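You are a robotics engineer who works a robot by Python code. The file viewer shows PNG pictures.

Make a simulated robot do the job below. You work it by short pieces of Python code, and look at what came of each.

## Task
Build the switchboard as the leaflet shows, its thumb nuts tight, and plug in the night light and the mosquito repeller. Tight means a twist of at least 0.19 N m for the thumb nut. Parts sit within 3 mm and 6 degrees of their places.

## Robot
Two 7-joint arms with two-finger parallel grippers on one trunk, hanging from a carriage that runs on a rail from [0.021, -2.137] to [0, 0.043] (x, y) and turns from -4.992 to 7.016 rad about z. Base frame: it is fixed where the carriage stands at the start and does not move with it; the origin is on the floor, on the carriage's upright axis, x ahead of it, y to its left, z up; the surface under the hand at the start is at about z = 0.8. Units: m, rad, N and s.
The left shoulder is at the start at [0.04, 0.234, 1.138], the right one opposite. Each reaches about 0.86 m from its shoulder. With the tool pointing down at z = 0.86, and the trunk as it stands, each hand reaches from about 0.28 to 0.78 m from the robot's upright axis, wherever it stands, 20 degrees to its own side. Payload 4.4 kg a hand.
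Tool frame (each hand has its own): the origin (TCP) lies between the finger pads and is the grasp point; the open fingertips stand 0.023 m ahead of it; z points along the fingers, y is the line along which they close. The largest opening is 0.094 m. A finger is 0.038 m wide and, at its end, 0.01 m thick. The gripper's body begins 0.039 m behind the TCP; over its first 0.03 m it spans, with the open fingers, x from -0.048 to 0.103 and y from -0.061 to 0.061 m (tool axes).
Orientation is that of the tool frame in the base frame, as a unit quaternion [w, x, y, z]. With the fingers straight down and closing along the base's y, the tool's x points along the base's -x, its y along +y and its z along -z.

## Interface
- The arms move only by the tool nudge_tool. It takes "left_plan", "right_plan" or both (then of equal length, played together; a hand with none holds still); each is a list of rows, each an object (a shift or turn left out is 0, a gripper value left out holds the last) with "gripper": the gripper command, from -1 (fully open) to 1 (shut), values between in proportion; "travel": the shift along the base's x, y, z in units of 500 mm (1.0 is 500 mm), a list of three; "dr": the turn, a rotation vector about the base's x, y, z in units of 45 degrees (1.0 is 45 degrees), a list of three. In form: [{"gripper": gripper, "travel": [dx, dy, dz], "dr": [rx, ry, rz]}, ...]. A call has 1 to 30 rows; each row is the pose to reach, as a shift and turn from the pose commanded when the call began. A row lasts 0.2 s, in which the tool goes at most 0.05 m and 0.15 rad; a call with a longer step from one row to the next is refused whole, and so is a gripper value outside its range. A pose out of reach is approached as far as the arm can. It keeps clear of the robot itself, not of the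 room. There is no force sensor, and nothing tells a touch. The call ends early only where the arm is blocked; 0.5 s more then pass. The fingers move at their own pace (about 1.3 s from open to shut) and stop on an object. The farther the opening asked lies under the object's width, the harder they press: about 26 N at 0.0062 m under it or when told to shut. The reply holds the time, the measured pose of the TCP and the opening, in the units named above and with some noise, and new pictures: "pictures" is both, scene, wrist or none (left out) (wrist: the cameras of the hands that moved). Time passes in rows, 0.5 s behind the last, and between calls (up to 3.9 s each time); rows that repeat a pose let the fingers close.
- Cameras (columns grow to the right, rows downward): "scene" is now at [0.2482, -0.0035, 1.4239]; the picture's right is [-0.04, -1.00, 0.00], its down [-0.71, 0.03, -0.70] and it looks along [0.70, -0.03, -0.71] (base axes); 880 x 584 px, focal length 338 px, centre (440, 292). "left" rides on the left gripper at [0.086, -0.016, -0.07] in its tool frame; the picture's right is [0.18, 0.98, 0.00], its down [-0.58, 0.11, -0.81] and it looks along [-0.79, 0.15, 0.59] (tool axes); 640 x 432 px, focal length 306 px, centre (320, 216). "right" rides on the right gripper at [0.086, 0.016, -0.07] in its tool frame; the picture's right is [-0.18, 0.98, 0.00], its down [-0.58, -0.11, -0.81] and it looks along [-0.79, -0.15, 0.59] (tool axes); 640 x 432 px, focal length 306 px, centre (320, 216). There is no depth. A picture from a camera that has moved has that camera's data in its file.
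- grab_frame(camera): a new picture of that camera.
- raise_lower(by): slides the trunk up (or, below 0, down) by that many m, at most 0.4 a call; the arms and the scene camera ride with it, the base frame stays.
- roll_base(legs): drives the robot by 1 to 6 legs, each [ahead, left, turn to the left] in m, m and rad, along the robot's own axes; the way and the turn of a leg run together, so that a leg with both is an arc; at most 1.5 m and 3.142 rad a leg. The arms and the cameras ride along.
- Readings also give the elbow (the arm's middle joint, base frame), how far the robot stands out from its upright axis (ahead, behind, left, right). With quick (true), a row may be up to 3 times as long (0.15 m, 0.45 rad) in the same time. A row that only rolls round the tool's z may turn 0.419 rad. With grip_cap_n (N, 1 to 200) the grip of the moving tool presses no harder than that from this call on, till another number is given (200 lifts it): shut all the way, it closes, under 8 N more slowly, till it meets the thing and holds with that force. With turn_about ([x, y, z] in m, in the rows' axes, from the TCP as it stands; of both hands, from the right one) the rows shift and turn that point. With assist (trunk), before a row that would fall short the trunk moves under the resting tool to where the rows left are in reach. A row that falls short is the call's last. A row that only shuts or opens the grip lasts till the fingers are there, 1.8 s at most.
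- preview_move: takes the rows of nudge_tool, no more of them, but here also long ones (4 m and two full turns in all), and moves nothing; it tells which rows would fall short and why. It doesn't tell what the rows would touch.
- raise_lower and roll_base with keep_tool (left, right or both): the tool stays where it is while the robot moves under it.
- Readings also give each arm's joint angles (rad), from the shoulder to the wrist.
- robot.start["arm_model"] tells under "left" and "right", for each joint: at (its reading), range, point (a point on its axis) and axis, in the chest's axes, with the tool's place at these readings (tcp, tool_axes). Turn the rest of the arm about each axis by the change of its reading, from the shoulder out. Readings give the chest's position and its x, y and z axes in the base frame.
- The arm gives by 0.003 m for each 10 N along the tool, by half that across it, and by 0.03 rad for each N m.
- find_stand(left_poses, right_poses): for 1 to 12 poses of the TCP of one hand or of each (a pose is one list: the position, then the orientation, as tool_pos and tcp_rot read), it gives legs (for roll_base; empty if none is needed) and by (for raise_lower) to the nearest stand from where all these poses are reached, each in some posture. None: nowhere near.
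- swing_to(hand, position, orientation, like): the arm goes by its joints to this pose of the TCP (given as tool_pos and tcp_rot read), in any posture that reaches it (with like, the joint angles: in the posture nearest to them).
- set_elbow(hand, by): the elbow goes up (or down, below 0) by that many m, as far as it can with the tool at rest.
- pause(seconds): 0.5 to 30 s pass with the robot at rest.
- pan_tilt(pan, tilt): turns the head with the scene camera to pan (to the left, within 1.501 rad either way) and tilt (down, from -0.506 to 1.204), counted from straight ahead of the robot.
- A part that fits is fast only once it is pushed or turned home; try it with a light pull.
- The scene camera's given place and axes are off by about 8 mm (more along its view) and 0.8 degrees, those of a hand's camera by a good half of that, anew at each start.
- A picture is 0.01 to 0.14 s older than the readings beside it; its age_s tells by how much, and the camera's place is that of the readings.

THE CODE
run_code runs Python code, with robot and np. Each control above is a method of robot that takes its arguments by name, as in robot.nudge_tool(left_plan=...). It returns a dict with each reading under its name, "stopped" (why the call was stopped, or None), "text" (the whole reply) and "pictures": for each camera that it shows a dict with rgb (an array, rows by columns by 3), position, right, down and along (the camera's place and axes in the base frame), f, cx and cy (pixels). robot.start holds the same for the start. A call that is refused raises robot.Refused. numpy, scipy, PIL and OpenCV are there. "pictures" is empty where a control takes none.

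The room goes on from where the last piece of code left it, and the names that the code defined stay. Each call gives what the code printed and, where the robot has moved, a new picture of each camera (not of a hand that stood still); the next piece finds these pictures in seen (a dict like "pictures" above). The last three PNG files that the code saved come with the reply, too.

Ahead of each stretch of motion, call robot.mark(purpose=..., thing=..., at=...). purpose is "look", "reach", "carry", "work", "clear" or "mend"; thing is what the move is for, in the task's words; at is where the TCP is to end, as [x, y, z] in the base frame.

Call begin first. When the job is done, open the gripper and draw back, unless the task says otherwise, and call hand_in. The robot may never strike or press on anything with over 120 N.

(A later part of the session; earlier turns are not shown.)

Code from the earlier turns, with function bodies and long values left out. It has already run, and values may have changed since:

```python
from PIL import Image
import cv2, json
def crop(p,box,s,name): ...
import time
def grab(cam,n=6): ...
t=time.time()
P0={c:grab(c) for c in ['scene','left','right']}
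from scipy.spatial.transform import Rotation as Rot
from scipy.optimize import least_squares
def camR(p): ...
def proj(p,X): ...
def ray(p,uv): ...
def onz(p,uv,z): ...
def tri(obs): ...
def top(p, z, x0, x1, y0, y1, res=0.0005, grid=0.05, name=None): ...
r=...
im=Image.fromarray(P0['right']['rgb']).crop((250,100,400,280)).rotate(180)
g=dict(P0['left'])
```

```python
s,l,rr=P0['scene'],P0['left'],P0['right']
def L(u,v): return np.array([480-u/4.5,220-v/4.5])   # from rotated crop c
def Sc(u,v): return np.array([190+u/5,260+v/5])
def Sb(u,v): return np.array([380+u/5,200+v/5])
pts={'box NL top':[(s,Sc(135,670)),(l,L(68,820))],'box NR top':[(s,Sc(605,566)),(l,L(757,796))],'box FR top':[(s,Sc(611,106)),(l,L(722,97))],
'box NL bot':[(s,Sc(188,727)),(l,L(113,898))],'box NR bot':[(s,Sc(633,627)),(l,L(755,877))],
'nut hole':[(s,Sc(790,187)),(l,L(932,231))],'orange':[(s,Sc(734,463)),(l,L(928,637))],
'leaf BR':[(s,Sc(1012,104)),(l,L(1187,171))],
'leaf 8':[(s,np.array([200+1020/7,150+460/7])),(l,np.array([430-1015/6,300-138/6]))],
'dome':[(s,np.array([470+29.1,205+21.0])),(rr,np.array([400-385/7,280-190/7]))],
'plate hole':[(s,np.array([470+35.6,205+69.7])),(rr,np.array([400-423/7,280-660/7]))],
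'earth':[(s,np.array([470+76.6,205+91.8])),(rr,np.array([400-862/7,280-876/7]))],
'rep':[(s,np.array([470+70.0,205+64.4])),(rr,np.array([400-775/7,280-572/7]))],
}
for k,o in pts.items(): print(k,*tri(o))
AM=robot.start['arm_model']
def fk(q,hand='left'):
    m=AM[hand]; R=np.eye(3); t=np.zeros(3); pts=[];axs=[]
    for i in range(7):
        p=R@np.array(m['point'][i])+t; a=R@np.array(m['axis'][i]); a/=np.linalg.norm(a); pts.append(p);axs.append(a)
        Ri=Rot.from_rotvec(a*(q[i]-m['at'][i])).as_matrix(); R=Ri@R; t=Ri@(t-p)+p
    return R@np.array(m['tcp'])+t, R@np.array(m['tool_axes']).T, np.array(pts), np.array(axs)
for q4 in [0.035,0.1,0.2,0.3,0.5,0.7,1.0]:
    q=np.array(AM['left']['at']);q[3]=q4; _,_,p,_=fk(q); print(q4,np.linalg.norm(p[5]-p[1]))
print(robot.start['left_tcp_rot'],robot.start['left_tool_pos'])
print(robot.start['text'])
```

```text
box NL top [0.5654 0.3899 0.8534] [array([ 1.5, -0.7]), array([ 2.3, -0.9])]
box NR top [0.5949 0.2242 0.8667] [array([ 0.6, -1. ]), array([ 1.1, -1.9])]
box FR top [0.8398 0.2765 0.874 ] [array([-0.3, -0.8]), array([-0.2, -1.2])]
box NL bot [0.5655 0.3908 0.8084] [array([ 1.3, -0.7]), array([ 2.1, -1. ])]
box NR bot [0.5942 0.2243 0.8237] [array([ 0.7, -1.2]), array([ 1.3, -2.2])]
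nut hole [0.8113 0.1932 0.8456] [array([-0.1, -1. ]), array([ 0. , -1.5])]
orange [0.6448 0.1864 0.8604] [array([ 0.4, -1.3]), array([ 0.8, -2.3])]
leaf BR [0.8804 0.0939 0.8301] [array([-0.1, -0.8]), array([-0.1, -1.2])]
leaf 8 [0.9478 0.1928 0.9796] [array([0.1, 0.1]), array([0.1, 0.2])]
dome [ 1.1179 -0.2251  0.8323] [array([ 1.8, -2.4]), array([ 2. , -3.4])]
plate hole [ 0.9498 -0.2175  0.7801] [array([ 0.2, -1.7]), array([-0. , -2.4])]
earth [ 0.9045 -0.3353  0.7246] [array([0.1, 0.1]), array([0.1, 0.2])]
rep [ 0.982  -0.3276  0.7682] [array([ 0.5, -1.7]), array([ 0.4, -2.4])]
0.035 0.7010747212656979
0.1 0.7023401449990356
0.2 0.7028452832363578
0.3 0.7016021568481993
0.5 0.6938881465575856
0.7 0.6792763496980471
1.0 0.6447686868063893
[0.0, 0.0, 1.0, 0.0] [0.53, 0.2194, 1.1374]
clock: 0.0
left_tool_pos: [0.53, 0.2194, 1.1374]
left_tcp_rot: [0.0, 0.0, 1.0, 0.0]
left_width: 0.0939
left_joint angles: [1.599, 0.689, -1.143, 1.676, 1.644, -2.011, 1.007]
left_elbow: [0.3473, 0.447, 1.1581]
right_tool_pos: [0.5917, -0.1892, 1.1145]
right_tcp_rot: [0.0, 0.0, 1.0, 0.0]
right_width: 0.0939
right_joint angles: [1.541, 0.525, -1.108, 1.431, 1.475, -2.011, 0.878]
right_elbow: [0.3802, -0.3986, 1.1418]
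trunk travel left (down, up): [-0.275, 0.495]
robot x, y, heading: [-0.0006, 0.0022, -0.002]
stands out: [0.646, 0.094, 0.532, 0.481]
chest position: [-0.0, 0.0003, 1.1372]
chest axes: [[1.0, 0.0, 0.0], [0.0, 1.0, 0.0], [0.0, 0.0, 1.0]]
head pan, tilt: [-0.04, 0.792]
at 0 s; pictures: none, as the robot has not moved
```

```python
R0=Rot.from_quat([0,1,0,0]).as_matrix()
def Rt(yaw,pitch=0.0,roll=0.0):
    # yaw about base z (deg); pitch>0: fingers point forward (away from camera side)
    return Rot.from_euler('z',yaw,degrees=True).as_matrix()@Rot.from_euler('x',roll,degrees=True).as_matrix()@Rot.from_euler('y',-pitch,degrees=True).as_matrix()@R0
def quat(R):
    q=Rot.from_matrix(R).as_quat(); return [float(q[3]),float(q[0]),float(q[1]),float(q[2])]
def qR(q): return Rot.from_quat([q[1],q[2],q[3],q[0]]).as_matrix()
def pose7(p,R): return [float(x) for x in p]+quat(R)
T={'s1':(0.62,0.365,0.875,12),'s7':(0.81,0.405,0.875,12),'b6':(0.82,0.32,0.875,12),'nutF':(0.84,0.37,0.875,12),'wA':(0.83,0.105,0.855,9),'wB':(0.69,0.12,0.855,48),'or':(0.655,0.19,0.855,-70),
'ye':(0.665,0.02,0.855,-69),'blue':(0.64,-0.147,0.855,-90),'red':(0.63,-0.285,0.855,-45),'grey':(0.70,-0.305,0.855,-90),'ws':(0.795,-0.285,0.855,-115)}
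r=robot.find_stand(left_poses=[pose7(v[:3],Rt(v[3])) for v in T.values()]); print(r['text'])
r=robot.find_stand(left_poses=[pose7(v[:3],Rt(v[3])) for v in list(T.values())[:9]]); print(r['text'])
def ik(p,R,h,yb,zc,q0,hand='left',elb=None):
    Rb=Rot.from_euler('z',h,degrees=True).as_matrix(); o=np.array([0,yb,zc])
    pl=Rb.T@(np.array(p)-o); Rl=Rb.T@R; rg=np.array(AM[hand]['range'])
    def f(q):
        t,Rq,pts,_=fk(q,hand)
        return np.r_[(t-pl)*10,Rot.from_matrix(Rq@Rl.T).as_rotvec(),0.003*(q-q0)]
    s_=least_squares(f,np.clip(q0,rg[:,0]+1e-3,rg[:,1]-1e-3),bounds=(rg[:,0],rg[:,1]))
    t,Rq,pts,_=fk(s_.x,hand); return s_.x,np.linalg.norm(t-pl),Rb@pts[3]+o
for h in [-50,-60,-70]:
    print('h',h); q=np.array(AM['left']['at'])
    q,_,_=ik((0.66,0.19,1.05),Rt(0),0,0,1.137,q)
    for hh in np.linspace(0,h,6): q,e,el=ik((0.66,0.19,1.05),Rt(0),hh,0.04,1.137,q)
    print(q,e,el)
    for k,v in T.items():
        q2,e,el=ik(v[:3],Rt(v[3]),h,0.04,1.137,q); print(k,q2.round(2),round(e,4),el)
```

```text
legs: None
by: None
legs: [[-0.0004, 0.0398, 0.0], [0.0, 0.0, -1.047]]
by: -0.1
h -50
[ 1.4367  1.7947 -1.2499  1.8919  1.66   -1.7416  0.9822] 1.0778608533895203e-07 [0.4562 0.4392 1.154 ]
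s1 [ 1.46  2.14 -1.82  1.85  1.53 -1.22  0.79] 0.0 [0.3477 0.5076 1.1487]
s7 [ 1.19  1.63 -1.64  0.88  1.89 -1.24  0.28] 0.0 [0.4972 0.3965 1.1321]
b6 [ 1.17  1.57 -1.52  1.01  1.76 -1.27  0.49] 0.0 [0.5109 0.3784 1.1264]
nutF [ 1.1   1.51 -1.47  0.73  1.83 -1.3   0.27] 0.0 [0.5225 0.3602 1.1149]
wA [ 1.18  1.25 -1.38  1.04  1.56 -1.36  0.82] 0.0 [0.5594 0.275  1.0867]
wB [ 1.17  1.56 -1.51  1.74  1.51 -1.24  1.9 ] 0.0 [0.514  0.3738 1.1245]
or [ 1.21  1.75 -1.62  1.87  1.51 -1.16 -0.21] 0.0 [0.4704 0.4261 1.148 ]
ye [ 1.18  1.36 -1.45  1.76  1.44 -1.33  0.08] 0.0 [0.5462 0.3134 1.0991]
blue [ 1.26  0.96 -1.45  1.55  1.4  -1.43 -0.11] 0.0 [0.5745 0.1694 1.0678]
red [ 1.32  0.58 -1.45  1.12  1.39 -1.46  0.63] 0.0 [0.5486 0.0291 1.0582]
grey [ 1.37  0.38 -1.46  0.57  1.44 -1.43 -0.51] 0.0 [ 0.5163 -0.0392  1.0674]
ws [ 1.38  0.3  -1.38  0.18  1.39 -1.21 -1.26] 0.0136 [ 0.5008 -0.063   1.0723]
h -60
[ 1.4829  2.0794 -1.3111  1.942   1.678  -1.7254  0.9235] 1.1165194906562884e-07 [0.4415 0.4275 1.1587]
s1 [ 1.63  2.42 -1.85  1.84  1.46 -1.35  0.69] 0.0 [0.3248 0.4835 1.1131]
s7 [ 1.67  1.89 -1.98  0.89  1.75 -1.31  0.24] 0.0 [0.4934 0.3826 1.1159]
b6 [ 1.47  1.82 -1.86  1.06  1.8  -1.25  0.45] 0.0 [0.511  0.3639 1.1347]
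nutF [ 1.49  1.75 -1.97  0.77  1.94 -1.25  0.22] 0.0 [0.527  0.3432 1.1279]
wA [ 1.2   1.53 -1.56  1.17  1.7  -1.24  0.82] 0.0 [0.5678 0.2709 1.1203]
wB [ 1.32  1.82 -1.74  1.81  1.53 -1.16  1.88] 0.0 [0.5126 0.3618 1.1474]
or [ 1.4   2.02 -1.84  1.92  1.49 -1.15 -0.26] 0.0 [0.459  0.4146 1.1516]
ye [ 1.23  1.63 -1.6   1.86  1.48 -1.21  0.09] 0.0 [0.552  0.304  1.1334]
blue [ 1.25  1.24 -1.5   1.7   1.43 -1.36 -0.05] 0.0 [0.5931 0.1682 1.0907]
red [ 1.3   0.87 -1.47  1.34  1.43 -1.42  0.73] 0.0 [0.5819 0.0343 1.069 ]
grey [ 1.34  0.75 -1.48  0.95  1.47 -1.41 -0.32] 0.0 [ 0.5682 -0.0106  1.0712]
ws [ 1.37  0.5  -1.45  0.18  1.51 -1.36 -1.29] 0.0028 [ 0.5247 -0.0923  1.0731]
h -70
[ 1.5324  2.3476 -1.3465  1.9522  1.6701 -1.7433  0.8378] 1.1309330996201951e-07 [0.4226 0.4071 1.1532]
s1 [ 1.3   2.57 -1.95  1.79  1.71 -1.01  0.57] 0.0 [0.3491 0.4334 1.2069]
s7 [ 1.82  2.13 -1.86  0.82  1.52 -1.43  0.14] 0.0 [0.4909 0.3518 1.0852]
b6 [ 1.77  2.09 -1.89  1.03  1.57 -1.39  0.39] 0.0 [0.4993 0.3454 1.0959]
nutF [ 1.86  2.01 -1.93  0.71  1.56 -1.42  0.15] 0.0 [0.5208 0.3203 1.0878]
wA [ 1.42  1.78 -1.85  1.23  1.75 -1.18  0.78] 0.0 [0.5664 0.2577 1.136 ]
wB [ 1.66  2.13 -1.95  1.85  1.44 -1.3   1.8 ] 0.0 [0.4869 0.3591 1.1095]
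or [ 1.6   2.33 -1.93  1.93  1.43 -1.27 -0.37] 0.0 [0.4289 0.4033 1.1185]
ye [ 1.4   1.9  -1.82  1.93  1.48 -1.18  0.05] 0.0 [0.5436 0.2953 1.1451]
blue [ 1.26  1.51 -1.59  1.82  1.47 -1.26 -0.03] 0.0 [0.601  0.161  1.1198]
red [ 1.27  1.16 -1.5   1.51  1.46 -1.37  0.8 ] 0.0 [0.6031 0.0334 1.0866]
grey [ 1.3   1.06 -1.49  1.17  1.51 -1.37 -0.23] 0.0 [ 0.596  -0.002   1.0827]
ws [ 1.31  0.94 -1.46  0.68  1.55 -1.39 -1.06] 0.0 [ 0.5828 -0.0434  1.0769]
at 0 s; pictures: scene
```

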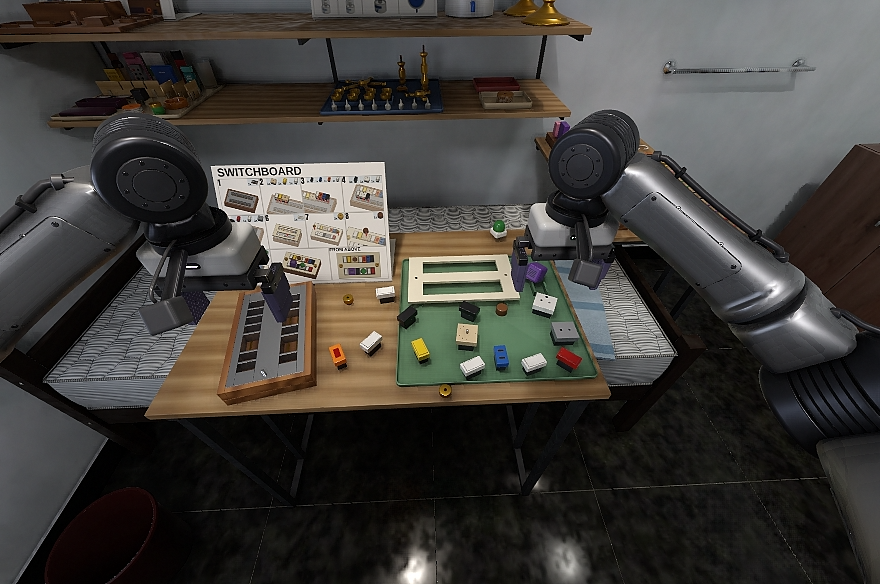

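```python
from scipy.spatial.transform import Slerp
class St: pass
G=St(); G.p=np.array([0.53,0.219,1.137]); G.R=Rt(0); G.g=-1.0; G.log=[]; G.pics=[]; G.last=robot.start
def gw(w): return float(np.clip(1-2*w/0.094,-1,1))
def mkpath(way,p0=None,R_0=None,v=0.04,w=0.13,acc=0.014,rad=0.04,vend=None):
    # way: list of (pos,R); rounded corners; returns rows (pos,R,s) ; s = waypoint parameter
    P=[G.p if p0 is None else p0]+[np.array(a[0],float) for a in way]; Rs=[G.R if R_0 is None else R_0]+[a[1] for a in way]
    n=len(P)-1; N=200
    s_=np.linspace(0,n,n*N+1); X=np.stack([np.interp(s_,range(n+1),[p[k] for p in P]) for k in range(3)],1)
    for i in range(1,n):
        a=np.linalg.norm(P[i]-P[i-1]); b=np.linalg.norm(P[i+1]-P[i])
        if a<1e-6 or b<1e-6: continue
        fa=min(rad/a,0.5); fb=min(rad/b,0.5); i0=int(round((i-fa)*N)); i1=int(round((i+fb)*N))
        t=np.linspace(0,1,i1-i0+1)[:,None]; X[i0:i1+1]=(1-t)**2*X[i0]+2*t*(1-t)*P[i]+t**2*X[i1]
    RR=Slerp(range(n+1),Rot.from_matrix(np.array(Rs)))(s_)
    d=np.linalg.norm(np.diff(X,axis=0),axis=1); a=(RR[1:]*RR[:-1].inv()).magnitude()
    c=np.r_[0,np.cumsum(np.maximum(np.maximum(d,a*v/w),1e-9))]; Lg=c[-1]
    K=1
    while True:
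        st=np.minimum(np.minimum(acc*(np.arange(K)+1),(acc if vend is None else vend)*(K-np.arange(K))),v)
        if st.sum()>=Lg: break
        K+=1
    cs=np.cumsum(st)/st.sum()*Lg; ss=np.interp(cs,c,s_)
    Xs=np.stack([np.interp(ss,s_,X[:,k]) for k in range(3)],1); Rr=Slerp(range(n+1),Rot.from_matrix(np.array(Rs)))(np.clip(ss,0,n)).as_matrix()
    return [(Xs[i],Rr[i],ss[i]) for i in range(K)]
def torows(path,gs=None):
    rows=[]
    for i,a in enumerate(path):
        rw={'travel':[float(x) for x in (a[0]-G.p)/0.5],'dr':[float(x) for x in Rot.from_matrix(a[1]@G.R.T).as_rotvec()/(np.pi/4)]}
        rw['gripper']=float(G.g if gs is None else gs[i]); rows.append(rw)
    return rows
def show(r):
    R=qR(r['left_tcp_rot']); e=Rot.from_matrix(R@G.R.T).as_rotvec()
    print('t',r['clock'],'stopped',r['stopped'],'cmd',G.p,'err mm',((np.array(r['left_tool_pos'])-G.p)*1000).round(1),'rot deg',np.degrees(e).round(2),'w',r['left_width'],'q',r['left_joint angles'],'chest z',r['chest position'][2])
def play(path,gs=None,**kw):
    r=None
    for k in range(0,len(path),30):
        pa=path[k:k+30]; g=None if gs is None else gs[k:k+30]
        r=robot.nudge_tool(left_plan=torows(pa,g),**kw)
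        G.p=np.array(pa[-1][0]); G.R=pa[-1][1]
        if g is not None: G.g=g[-1]
        G.last=r; G.log.append((G.p.copy(),G.R.copy(),{a:b for a,b in r.items() if a!='pictures'}))
        if r['stopped']: print(r['text']); break
    show(r); return r
def go(way,g=None,gat=0.0,cap=None,**kw):
    path=mkpath(way,**kw); gs=None
    if g is not None: gs=[g if a[2]>=gat-1e-9 else G.g for a in path]
    return play(path,gs,**({} if cap is None else {'grip_cap_n':cap}))
def prev(way,**kw):
    path=mkpath(way,**kw); 
    if len(path)>30: path=[path[int(i)] for i in np.linspace(0,len(path)-1,30)]
    r=robot.preview_move(left_plan=torows(path)); print(len(path),r['text'])
def snap(name,n=4,cam='left'):
    p=grab(cam,n); p['name']=name; p['cmd']=(G.p.copy(),G.R.copy()); p['meas']=(np.array(G.last['left_tool_pos']),qR(G.last['left_tcp_rot'])); p['w']=G.last['left_width']; p['q']=G.last['left_joint angles']
    PIC[name]=p; return p
PIC={}
p=P0['left']; p['name']='l0'; p['cmd']=(G.p.copy(),G.R.copy()); p['meas']=(np.array(robot.start['left_tool_pos']),Rt(0)); p['w']=0.0939; PIC['l0']=p
way=[((0.66,0.20,1.04),Rt(4))]
prev(way)
robot.mark(purpose='reach',thing='white switch',at=[0.83,0.105,0.855])
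r=go(way); print(r['text'])
p=snap('l1'); print({a:b for a,b in p.items() if a not in('rgb',)})
Image.fromarray(p['rgb']).rotate(180).resize((1600,1080),Image.LANCZOS).save('a.png')
```

```text
6 every row is in reach
t 1.7 stopped None cmd [0.66 0.2  1.04] err mm [ 1.  -1.9  0.3] rot deg [-0.12  0.23 -0.22] w 0.0939 q [1.606, 0.461, -1.442, 1.126, 1.539, -1.719, 0.733] chest z 1.1397
clock: 1.7
left_tool_pos: [0.661, 0.1981, 1.0403]
left_tcp_rot: [-0.002, -0.033, 0.999, -0.001]
left_width: 0.0939
left_joint angles: [1.606, 0.461, -1.442, 1.126, 1.539, -1.719, 0.733]
left_elbow: [0.3888, 0.3727, 1.1538]
right_tool_pos: [0.5917, -0.1892, 1.1145]
right_tcp_rot: [0.0, 0.0, 1.0, 0.0]
right_width: 0.0939
right_joint angles: [1.538, 0.527, -1.108, 1.433, 1.473, -2.007, 0.878]
right_elbow: [0.3802, -0.3986, 1.1418]
left joints allow a turn about the tool's z of: [3.665, -2.269]
trunk travel left (down, up): [-0.275, 0.495]
robot x, y, heading: [-0.0006, 0.0022, -0.002]
stands out: [0.716, 0.094, 0.448, 0.481]
chest position: [0.001, 0.0005, 1.1397]
chest axes: [[1.0, 0.0, 0.0], [0.0, 1.0, 0.0], [0.0, 0.0, 1.0]]
head pan, tilt: [-0.04, 0.792]
{'position': array([0.5747, 0.1766, 1.1117]), 'right': array([-0.25  ,  0.9682,  0.0015]), 'down': array([0.576 , 0.1475, 0.804 ]), 'along': array([ 0.7782,  0.2019, -0.5947]), 'f': 305.5, 'cx': 320.0, 'cy': 216.0, 'age_s': 0.085, 'std': np.float32(2.2217655), 'name': 'l1', 'cmd': (array([0.66, 0.2 , 1.04]), array([[-0.9976, -0.0698,  0.    ],
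       [-0.0698,  0.9976,  0.    ],
       [-0.    ,  0.    , -1.    ]])), 'meas': (array([0.661 , 0.1981, 1.0403]), array([[-0.9978, -0.066 , -0.0039],
       [-0.066 ,  0.9978, -0.0021],
       [ 0.0041, -0.0019, -1.    ]])), 'w': 0.0939, 'q': [1.606, 0.461, -1.442, 1.126, 1.539, -1.719, 0.733]}
at 2 s; pictures: scene, left, a.png
```

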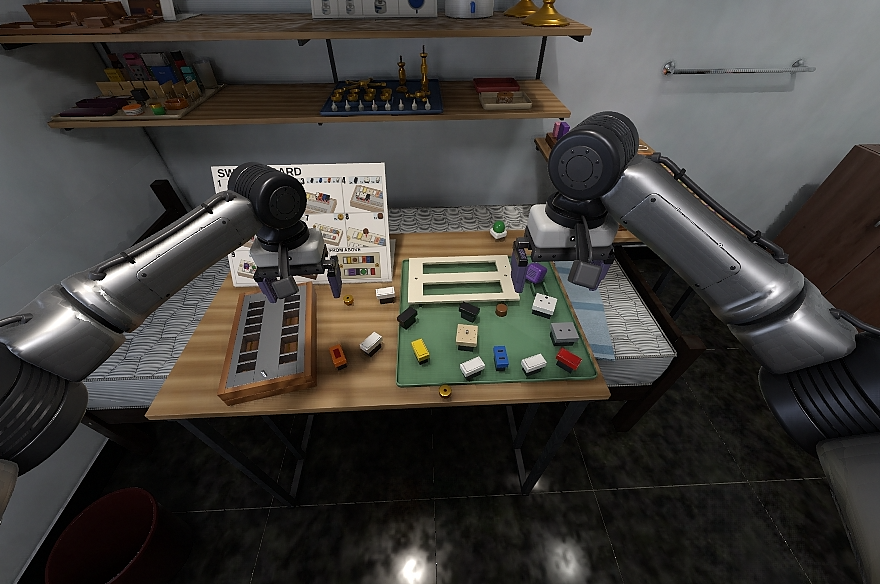

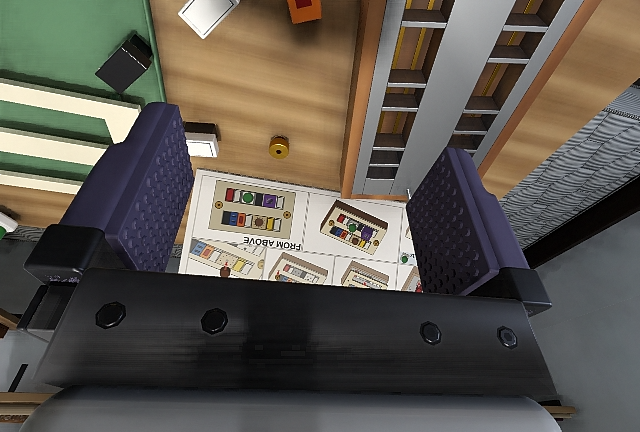

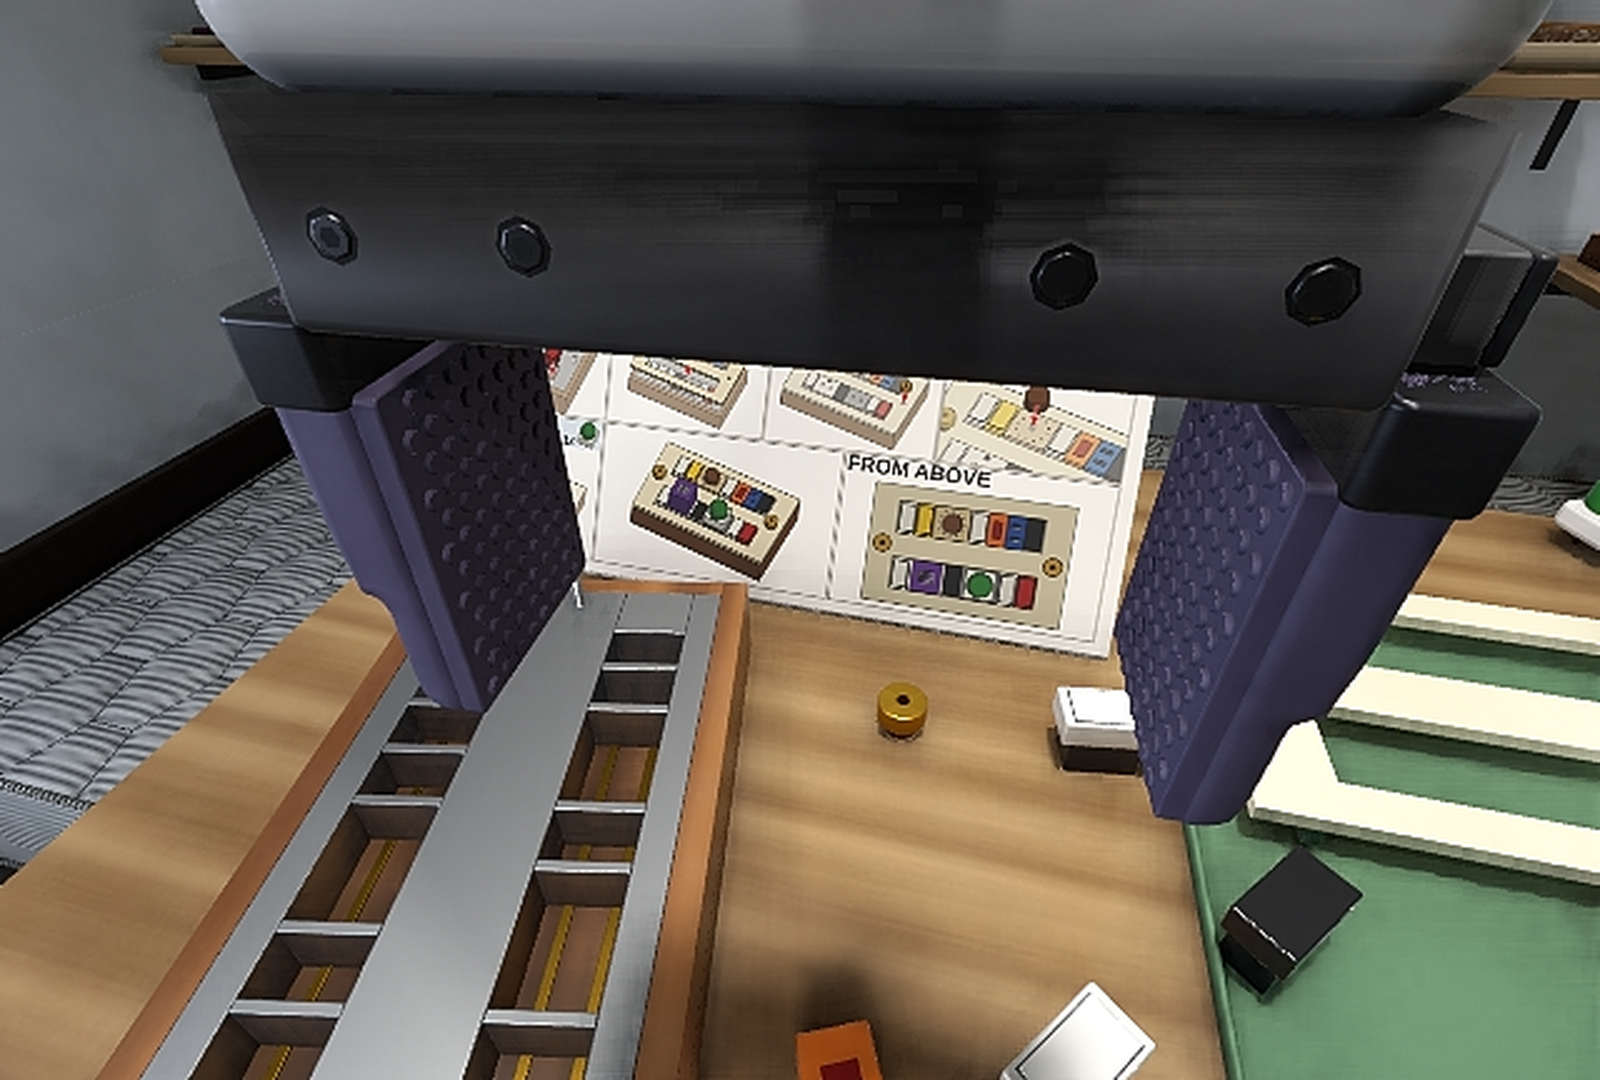

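```python
s1=grab('scene',2)
crop(s1,(200,150,410,300),6,'a.png')
uv=np.array([[200+75/7,150+114/7],[200+1292/7,150+84/7],[200+1343/7,150+917/7]])
def leaf(x):
    o=np.array([x[0],x[1],0.803]); a=np.array([-np.sin(x[2]),np.cos(x[2]),0]); f=np.array([np.cos(x[2]),np.sin(x[2]),0]); u=f*np.sin(x[3])+np.array([0,0,np.cos(x[3])])
    return np.array([o+a*x[4]+u*x[5],o+u*x[5],o,o+a*x[4]])
uv4=np.r_[uv,[[233.2,287.3]]]
sol=least_squares(lambda x:(proj(s,leaf(x))-uv4).ravel(),[0.9,0.1,0,0.5,0.37,0.26]); print(sol.x,sol.fun,leaf(sol.x))
l1=PIC['l1']
print(onz(l1,np.array([640-1108/2.5,432-657/2.5]),0.803), onz(l,L(1187,171),0.803))
print(tri([(l1,np.array([640-1108/2.5,432-657/2.5])),(l,L(1187,171))]))
print(tri([(l1,np.array([640-903/2.5,432-700/2.5])),(l,L(932,231))]))
print(tri([(l1,np.array([640-746/2.5,432-585/2.5])),(l,L(722,97))]))
print(tri([(l1,np.array([640-1056/2.5,432-688/2.5])),(l,L(1121,204))]))
```

```text
[0.905  0.0984 0.0165 0.5444 0.4145 0.2985] [ 0.0413 -0.008  -0.2391  0.016   0.2649  0.0993 -0.0494 -0.1059] [[1.0528 0.5155 1.0583]
 [1.0596 0.101  1.0583]
 [0.905  0.0984 0.803 ]
 [0.8982 0.5129 0.803 ]]
[0.9145 0.0859 0.803 ] [0.9152 0.0859 0.803 ]
(array([0.9027, 0.089 , 0.8137]), [array([ 0., -0.]), array([0., 0.])])
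(array([0.8348, 0.1923, 0.8253]), [array([0.4, 0.5]), array([-0.3, -0.3])])
(array([0.867 , 0.2819, 0.8536]), [array([0. , 0.1]), array([-0. , -0.1])])
(array([0.8277, 0.1264, 0.8586]), [array([0.7, 0.2]), array([-0.5, -0.1])])
at 2 s; pictures: a.png
```

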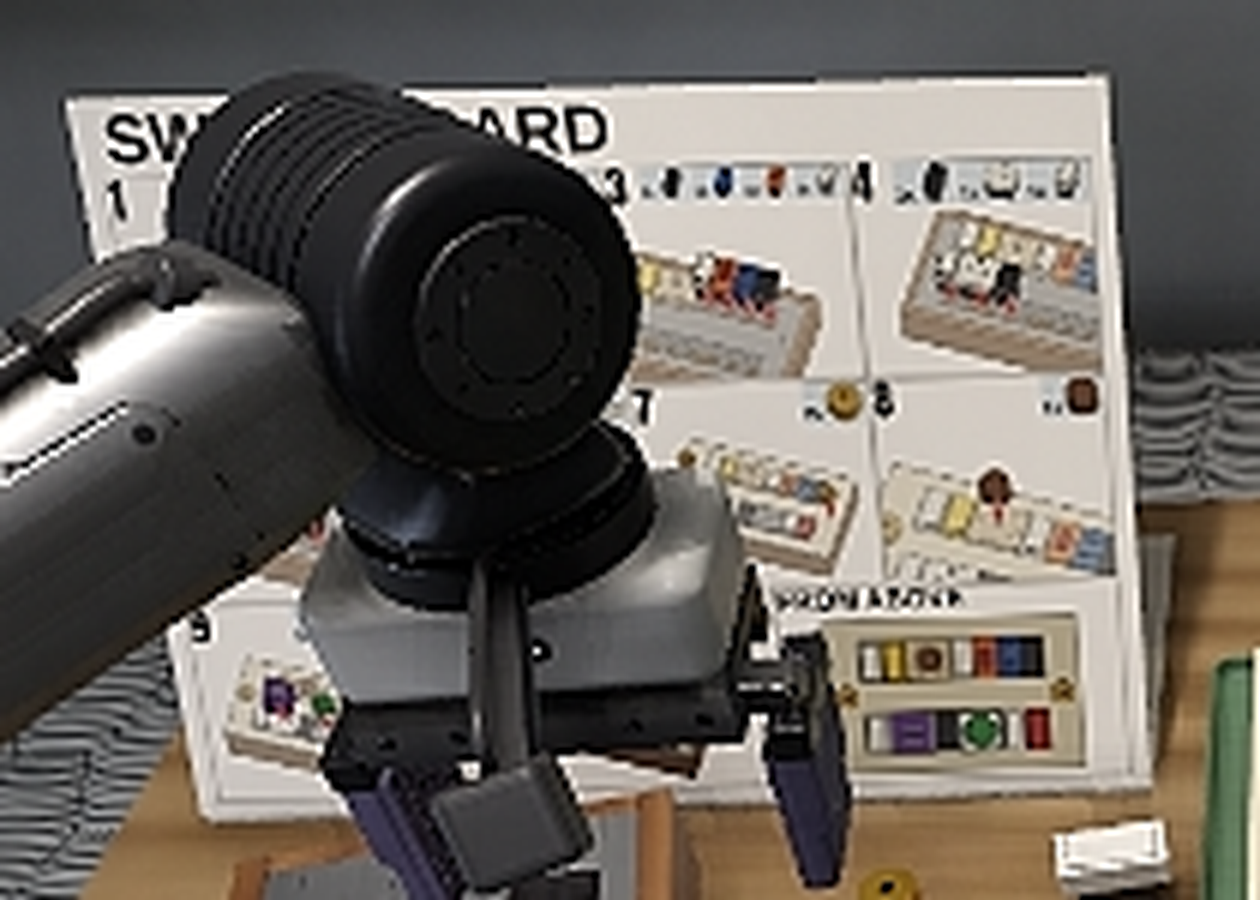

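```python
r=robot.roll_base(legs=[[0,0,-1.02]],keep_tool='left'); print(r['text'])
if not r['stopped']:
    r=robot.raise_lower(by=-0.06,keep_tool='left'); print(r['text'])
    r=robot.pan_tilt(pan=1.25,tilt=0.75); print(r['text'])
G.last=r
```

```text
clock: 10.4
left_tool_pos: [0.6599, 0.1984, 1.0397]
left_tcp_rot: [0.001, -0.032, 0.999, 0.0]
left_width: 0.0939
left_joint angles: [1.59, 2.121, -1.382, 1.906, 1.628, -1.766, 0.876]
left_elbow: [0.4182, 0.4101, 1.1361]
right_tool_pos: [0.1481, -0.6043, 1.1151]
right_tcp_rot: [0.0, 0.488, 0.873, 0.001]
right_width: 0.0939
right_joint angles: [1.546, 0.524, -1.105, 1.426, 1.477, -2.016, 0.876]
right_elbow: [-0.1397, -0.5327, 1.1423]
trunk travel left (down, up): [-0.271, 0.499]
robot x, y, heading: [-0.0025, -0.0023, -1.018]
stands out: [0.646, 0.199, 0.717, 0.481]
chest position: [0.0014, -0.0, 1.135]
chest axes: [[0.5235, -0.852, 0.0], [0.852, 0.5235, -0.0001], [0.0001, 0.0001, 1.0]]
head pan, tilt: [-0.04, 0.792]
clock: 11.8
left_tool_pos: [0.6607, 0.1981, 1.0395]
left_tcp_rot: [0.001, -0.034, 0.999, -0.001]
left_width: 0.0939
left_joint angles: [1.588, 2.075, -1.213, 1.859, 1.672, -1.929, 0.888]
left_elbow: [0.433, 0.3987, 1.0855]
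right_tool_pos: [0.1476, -0.6036, 1.0562]
right_tcp_rot: [0.0, 0.488, 0.873, 0.001]
right_width: 0.0939
right_joint angles: [1.539, 0.524, -1.101, 1.429, 1.471, -2.016, 0.876]
right_elbow: [-0.1405, -0.5307, 1.078]
trunk travel left (down, up): [-0.211, 0.559]
robot x, y, heading: [-0.0025, -0.0023, -1.018]
stands out: [0.646, 0.189, 0.717, 0.481]
chest position: [-0.001, 0.0003, 1.0765]
chest axes: [[0.5236, -0.852, 0.0001], [0.852, 0.5236, 0.0], [-0.0001, 0.0001, 1.0]]
head pan, tilt: [-0.04, 0.792]
clock: 13.7
left_tool_pos: [0.6605, 0.1982, 1.039]
left_tcp_rot: [0.001, -0.033, 0.999, 0.0]
left_width: 0.0939
left_joint angles: [1.588, 2.075, -1.215, 1.861, 1.672, -1.927, 0.888]
left_elbow: [0.433, 0.3987, 1.0855]
right_tool_pos: [0.1474, -0.6037, 1.0557]
right_tcp_rot: [0.0, 0.488, 0.873, 0.001]
right_width: 0.0939
right_joint angles: [1.539, 0.524, -1.101, 1.429, 1.471, -2.014, 0.876]
right_elbow: [-0.1405, -0.5307, 1.078]
trunk travel left (down, up): [-0.211, 0.559]
robot x, y, heading: [-0.0025, -0.0023, -1.018]
stands out: [0.646, 0.189, 0.717, 0.481]
chest position: [-0.0011, 0.0004, 1.0765]
chest axes: [[0.5236, -0.852, 0.0], [0.852, 0.5236, 0.0], [0.0, 0.0, 1.0]]
head pan, tilt: [1.251, 0.75]
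at 14 s; pictures: scene, right
```

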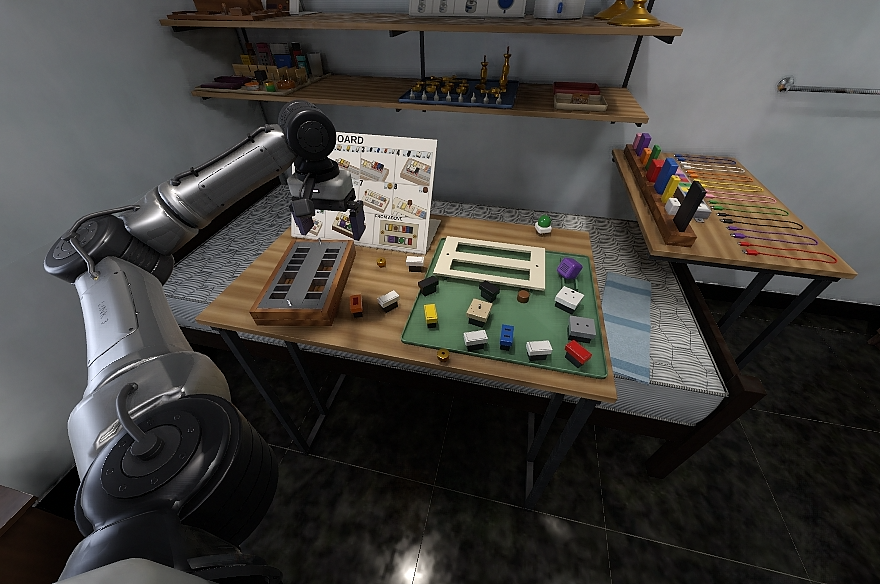

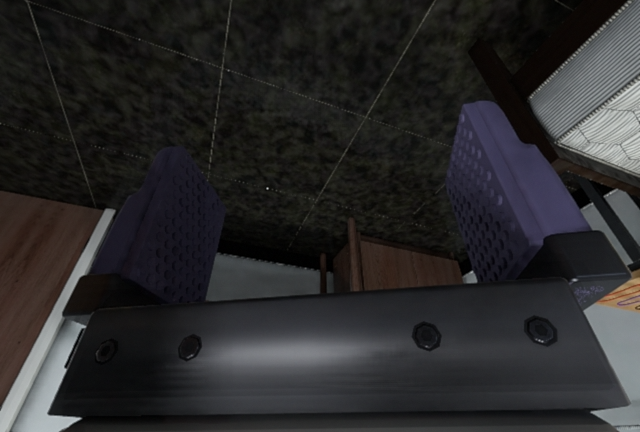

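```python
p=snap('l2'); print(p['position'],p['right'],p['along']); print(l1['position'],l1['right'],l1['along'])
PIC['s2']=grab('scene',2); print({a:b for a,b in PIC['s2'].items() if a!='rgb'})
a=cv2.cvtColor(l1['rgb'],cv2.COLOR_RGB2GRAY)[0:100,180:480].astype(np.float32); b=cv2.cvtColor(p['rgb'],cv2.COLOR_RGB2GRAY)[0:100,180:480].astype(np.float32)
print(cv2.phaseCorrelate(a,b))
way=[((0.87,0.17,1.0),Rt(-4,20))]
prev(way)
robot.mark(purpose='look',thing='leaflet',at=[0.87,0.17,1.0])
r=go(way)
p=snap('l3',8)
Image.fromarray(p['rgb']).crop((150,40,490,310)).rotate(180).resize((1700,1350),Image.LANCZOS).save('a.png')
```

```text
[0.5752 0.1777 1.1124] [-0.2485  0.9686 -0.0003] [ 0.7822  0.2005 -0.5899]
[0.5747 0.1766 1.1117] [-0.25    0.9682  0.0015] [ 0.7782  0.2019 -0.5947]
{'position': array([ 0.1719, -0.1156,  1.3666]), 'right': array([ 0.2293, -0.9734,  0.    ]), 'down': array([-0.6633, -0.1563, -0.7318]), 'along': array([ 0.7123,  0.1678, -0.6815]), 'f': 337.6, 'cx': 440.0, 'cy': 292.0, 'age_s': 0.084, 'std': np.float32(0.41057137)}
((0.25153379018448163, -0.6599911138608832), 1.0338712346394856)
8 every row is in reach
t 15.7 stopped None cmd [0.87 0.17 1.  ] err mm [-0.2 -0.8 -1.6] rot deg [ 0.15 -0.06 -0.16] w 0.0939 q [1.361, 1.738, -1.19, 1.253, 1.393, -1.435, 0.463] chest z 1.0752
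at 16 s; pictures: scene, left, a.png
```

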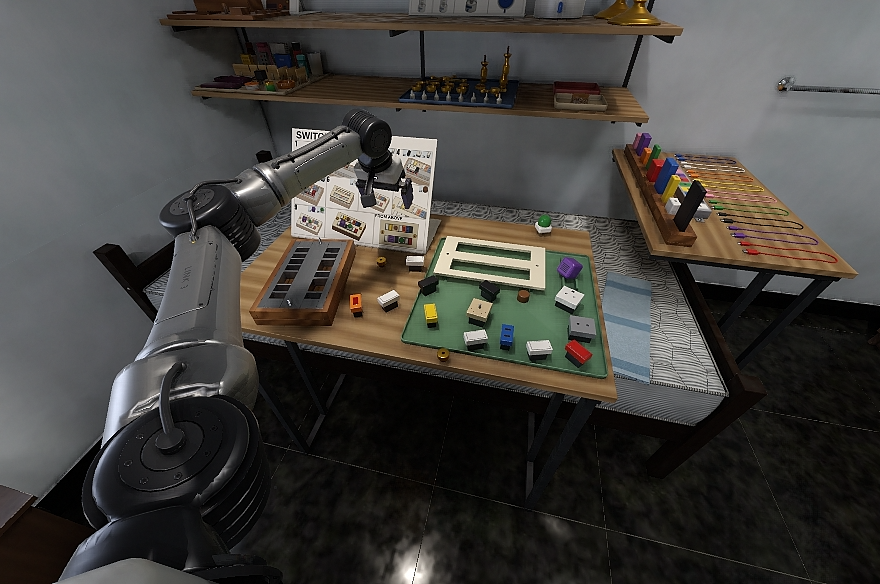

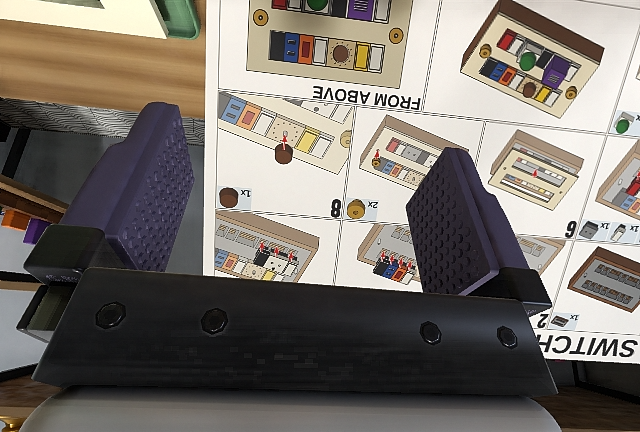

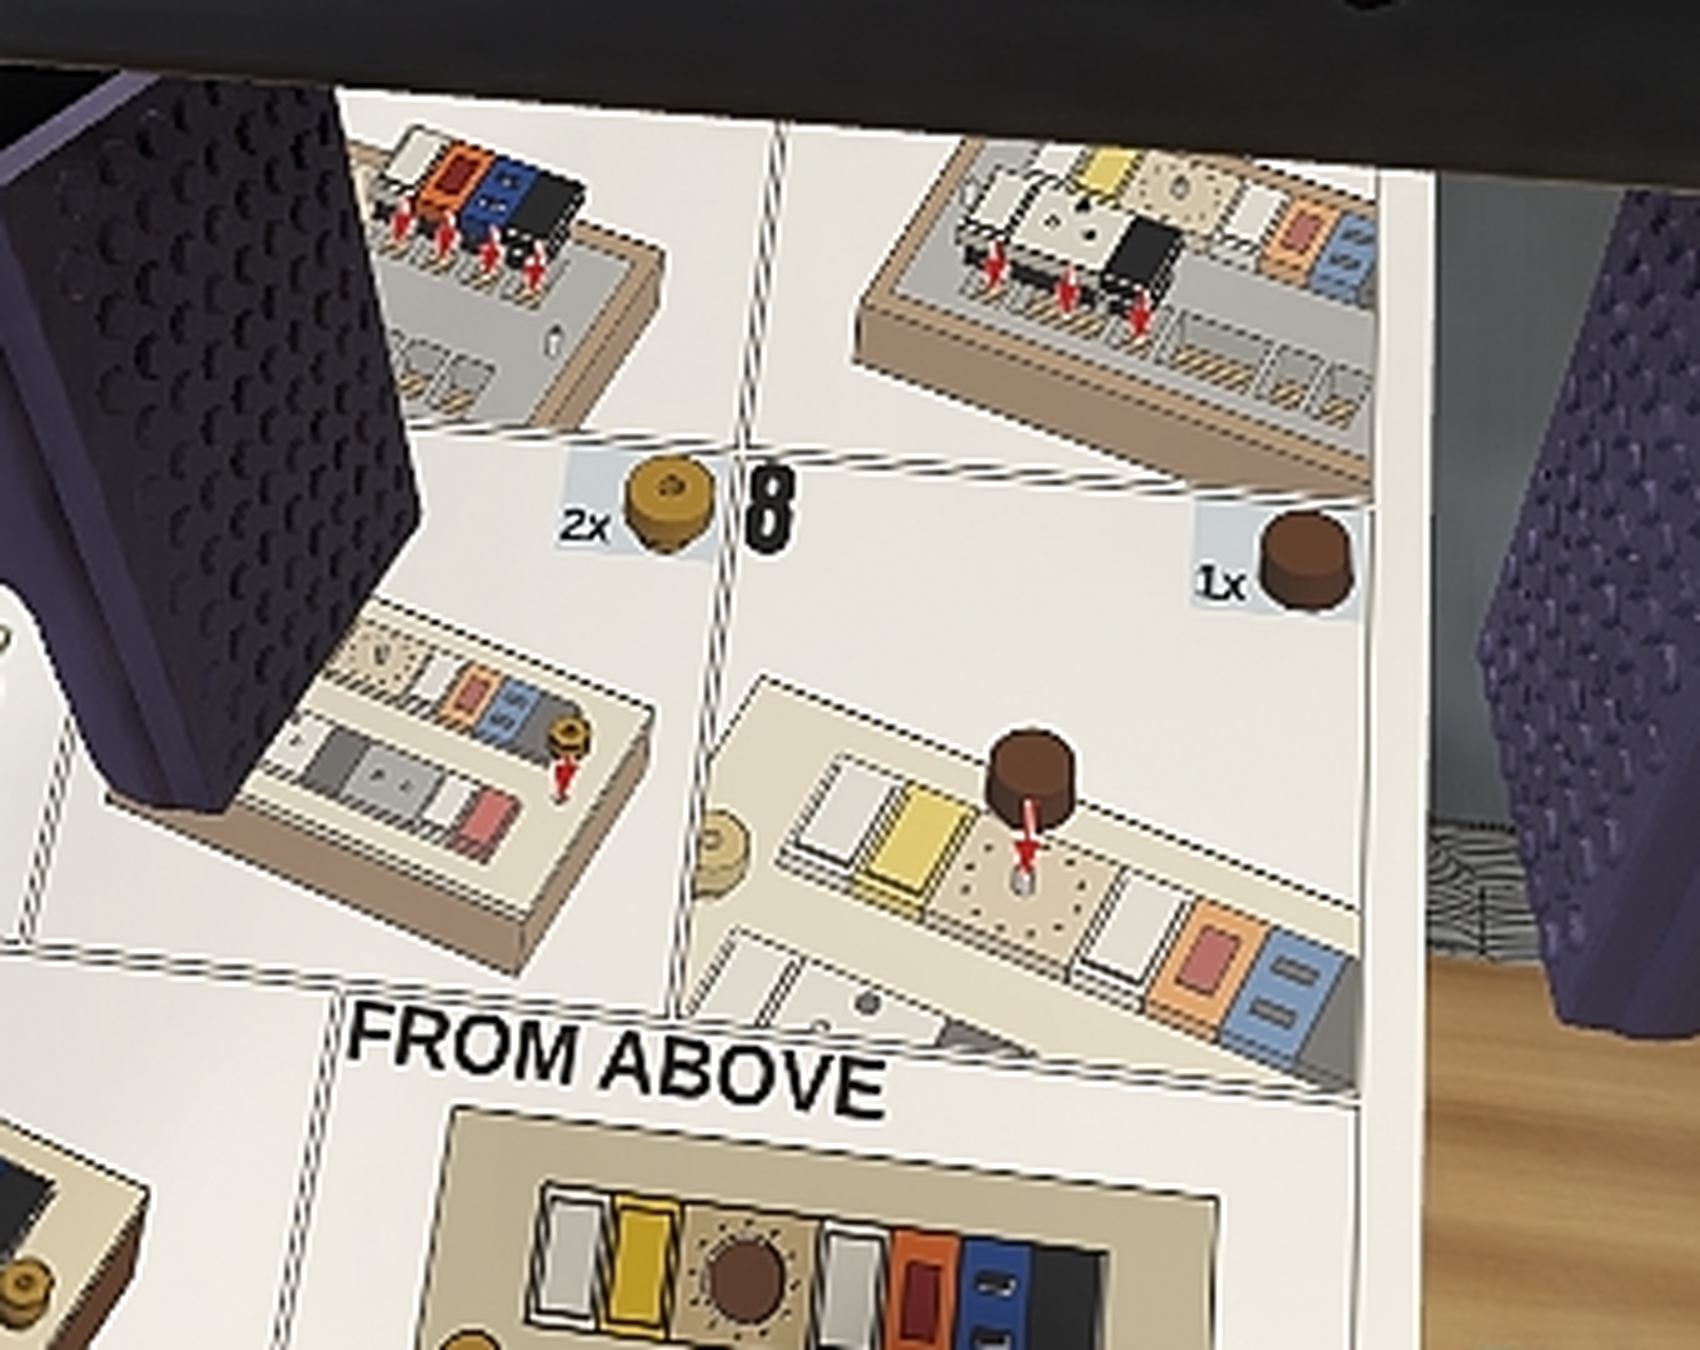

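```python
c=np.array([L(1121,204),L(1246,206),L(1258,252),L(1128,250)])
for z in (0.83,0.84): 
    X=onz(l,c,z); print(z,X.mean(0),X[0]-X[1],X[0]-X[3])
print(onz(l,np.array([L(1130,308),L(1228,309)]),0.80))
way=[((0.828,0.107,0.905),Rt(9))]
prev(way)
robot.mark(purpose='reach',thing='white switch',at=[0.838,0.105,0.852])
r=go(way,g=gw(0.068))
p=snap('l4',6)
def view(p,box=(0,0,640,300),s=2.5,name='a.png',gam=1.0,segs=None,pts=None):
    im=(255*(p['rgb']/255.)**gam).astype(np.uint8)
    im=Image.fromarray(im).crop(box).rotate(180); im=np.array(im.resize((int(im.width*s),int(im.height*s)),Image.BICUBIC))
    f=lambda uv:(np.array([box[2],box[3]])-uv)*s-0.5
    if segs is not None:
        for a,b in segs:
            u=f(proj(p,np.array([a,b]))); cv2.line(im,tuple((u[0]*16).astype(int)),tuple((u[1]*16).astype(int)),(255,0,255),1,cv2.LINE_AA,4)
    if pts is not None:
        for u in pts: cv2.circle(im,tuple((f(np.array(u))*16).astype(int)),32,(0,255,0),-1,cv2.LINE_AA,4)
    Image.fromarray(im).save(name); return lambda u,v: np.array([box[2]-u/s,box[3]-v/s])
view(p,(0,0,640,300),2.5,'a.png',0.8)
```

```text
0.83 [0.8507 0.096  0.83  ] [-0.0078  0.0482  0.    ] [ 0.0251  0.0014 -0.    ]
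0.84 [0.8399 0.0989 0.84  ] [-0.0076  0.0469 -0.    ] [ 0.0244  0.0014 -0.    ]
[[0.8333 0.1136 0.8   ]
 [0.8398 0.0761 0.8   ]]
6 every row is in reach
t 17.3 stopped None cmd [0.828 0.107 0.905] err mm [-0.2  0.2 -1.4] rot deg [ 0.02 -0.23 -0.17] w 0.0679 q [1.25, 1.621, -1.304, 1.236, 1.602, -1.524, 0.789] chest z 1.0752
at 17 s; pictures: scene, left, a.png
```

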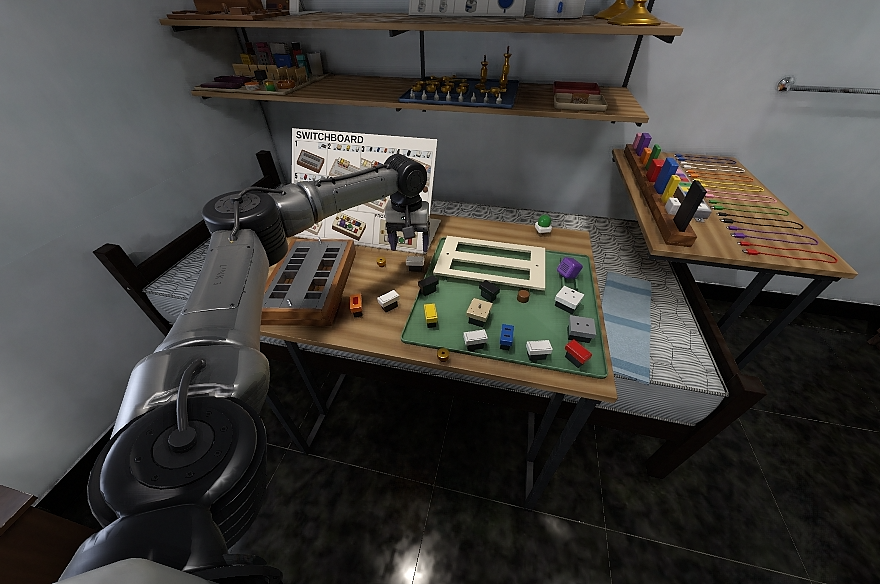

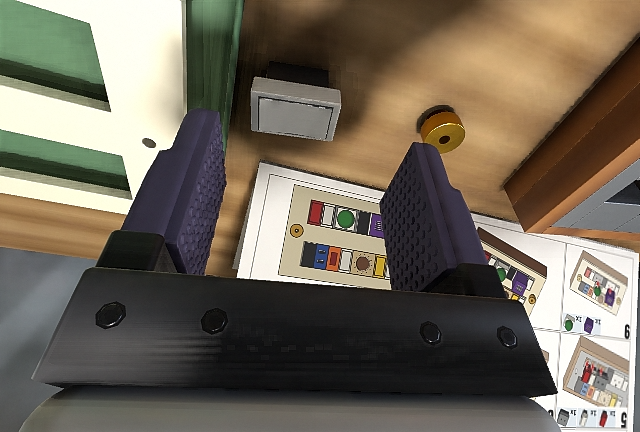

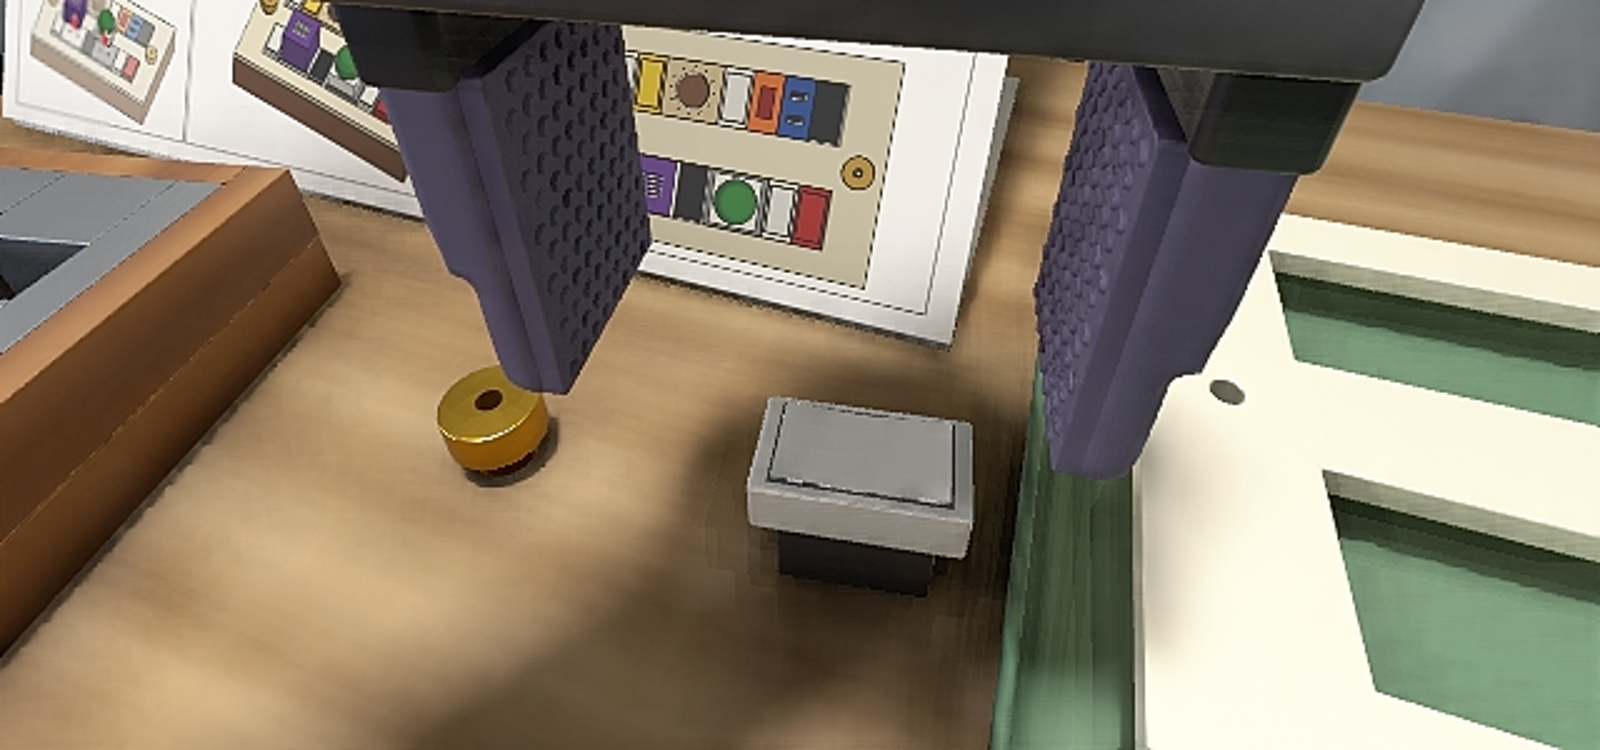

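```python
Rs=[];ts=[]
for k in ['l0','l1','l2','l3','l4']:
    p=PIC[k]; pm,Rm=p['meas']; Rs.append(Rm.T@camR(p)); ts.append(Rm.T@(p['position']-pm)); print(k,ts[-1],Rs[-1][:,2],Rs[-1][:,0])
Rn=Rot.from_matrix(np.array(Rs)).mean().as_matrix(); tn=np.mean(ts,0); print(Rn.T,tn)
def toolcam(p,Rtc=None,ttc=None):
    Rtc=Rn if Rtc is None else Rtc; ttc=tn if ttc is None else ttc
    q=dict(p); q['position']=ttc; q['right'],q['down'],q['along']=Rtc.T; return q
def fsegs(w):
    S_=[]
    for sy in (-1,1):
        y=sy*w/2; S_+=[((0.019,y,0.023),(-0.019,y,0.023)),((0.019,y,0.023),(0.019,y,-0.02)),((-0.019,y,0.023),(-0.019,y,-0.02)),((0.019,y,0.023),(0.019,y+sy*0.01,0.023))]
    return S_
view(toolcam(PIC['l4']),(90,90,250,290),6,'a.png',0.6,fsegs(0.0679))
view(toolcam(PIC['l4']),(360,120,520,310),6,'b.png',0.6,fsegs(0.0679))
```

```text
l0 [ 0.0864 -0.0158 -0.0706] [-0.7938  0.1483  0.5899] [ 0.1835  0.983  -0.0002]
l1 [ 0.0878 -0.0159 -0.071 ] [-0.7922  0.1512  0.5912] [ 0.1856  0.9826 -0.0026]
l2 [ 0.0863 -0.0148 -0.0736] [-0.7925  0.1485  0.5915] [ 0.184   0.9829 -0.0001]
l3 [ 0.0859 -0.0168 -0.072 ] [-0.7929  0.1476  0.5912] [0.1835 0.983  0.0007]
l4 [ 0.0865 -0.0177 -0.0711] [-0.7907  0.149   0.5938] [ 0.1836  0.983  -0.0019]
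[[ 0.1841  0.9829 -0.0008]
 [-0.5815  0.1082 -0.8063]
 [-0.7924  0.1489  0.5915]] [ 0.0866 -0.0162 -0.0717]
at 17 s; pictures: a.png, b.png
```

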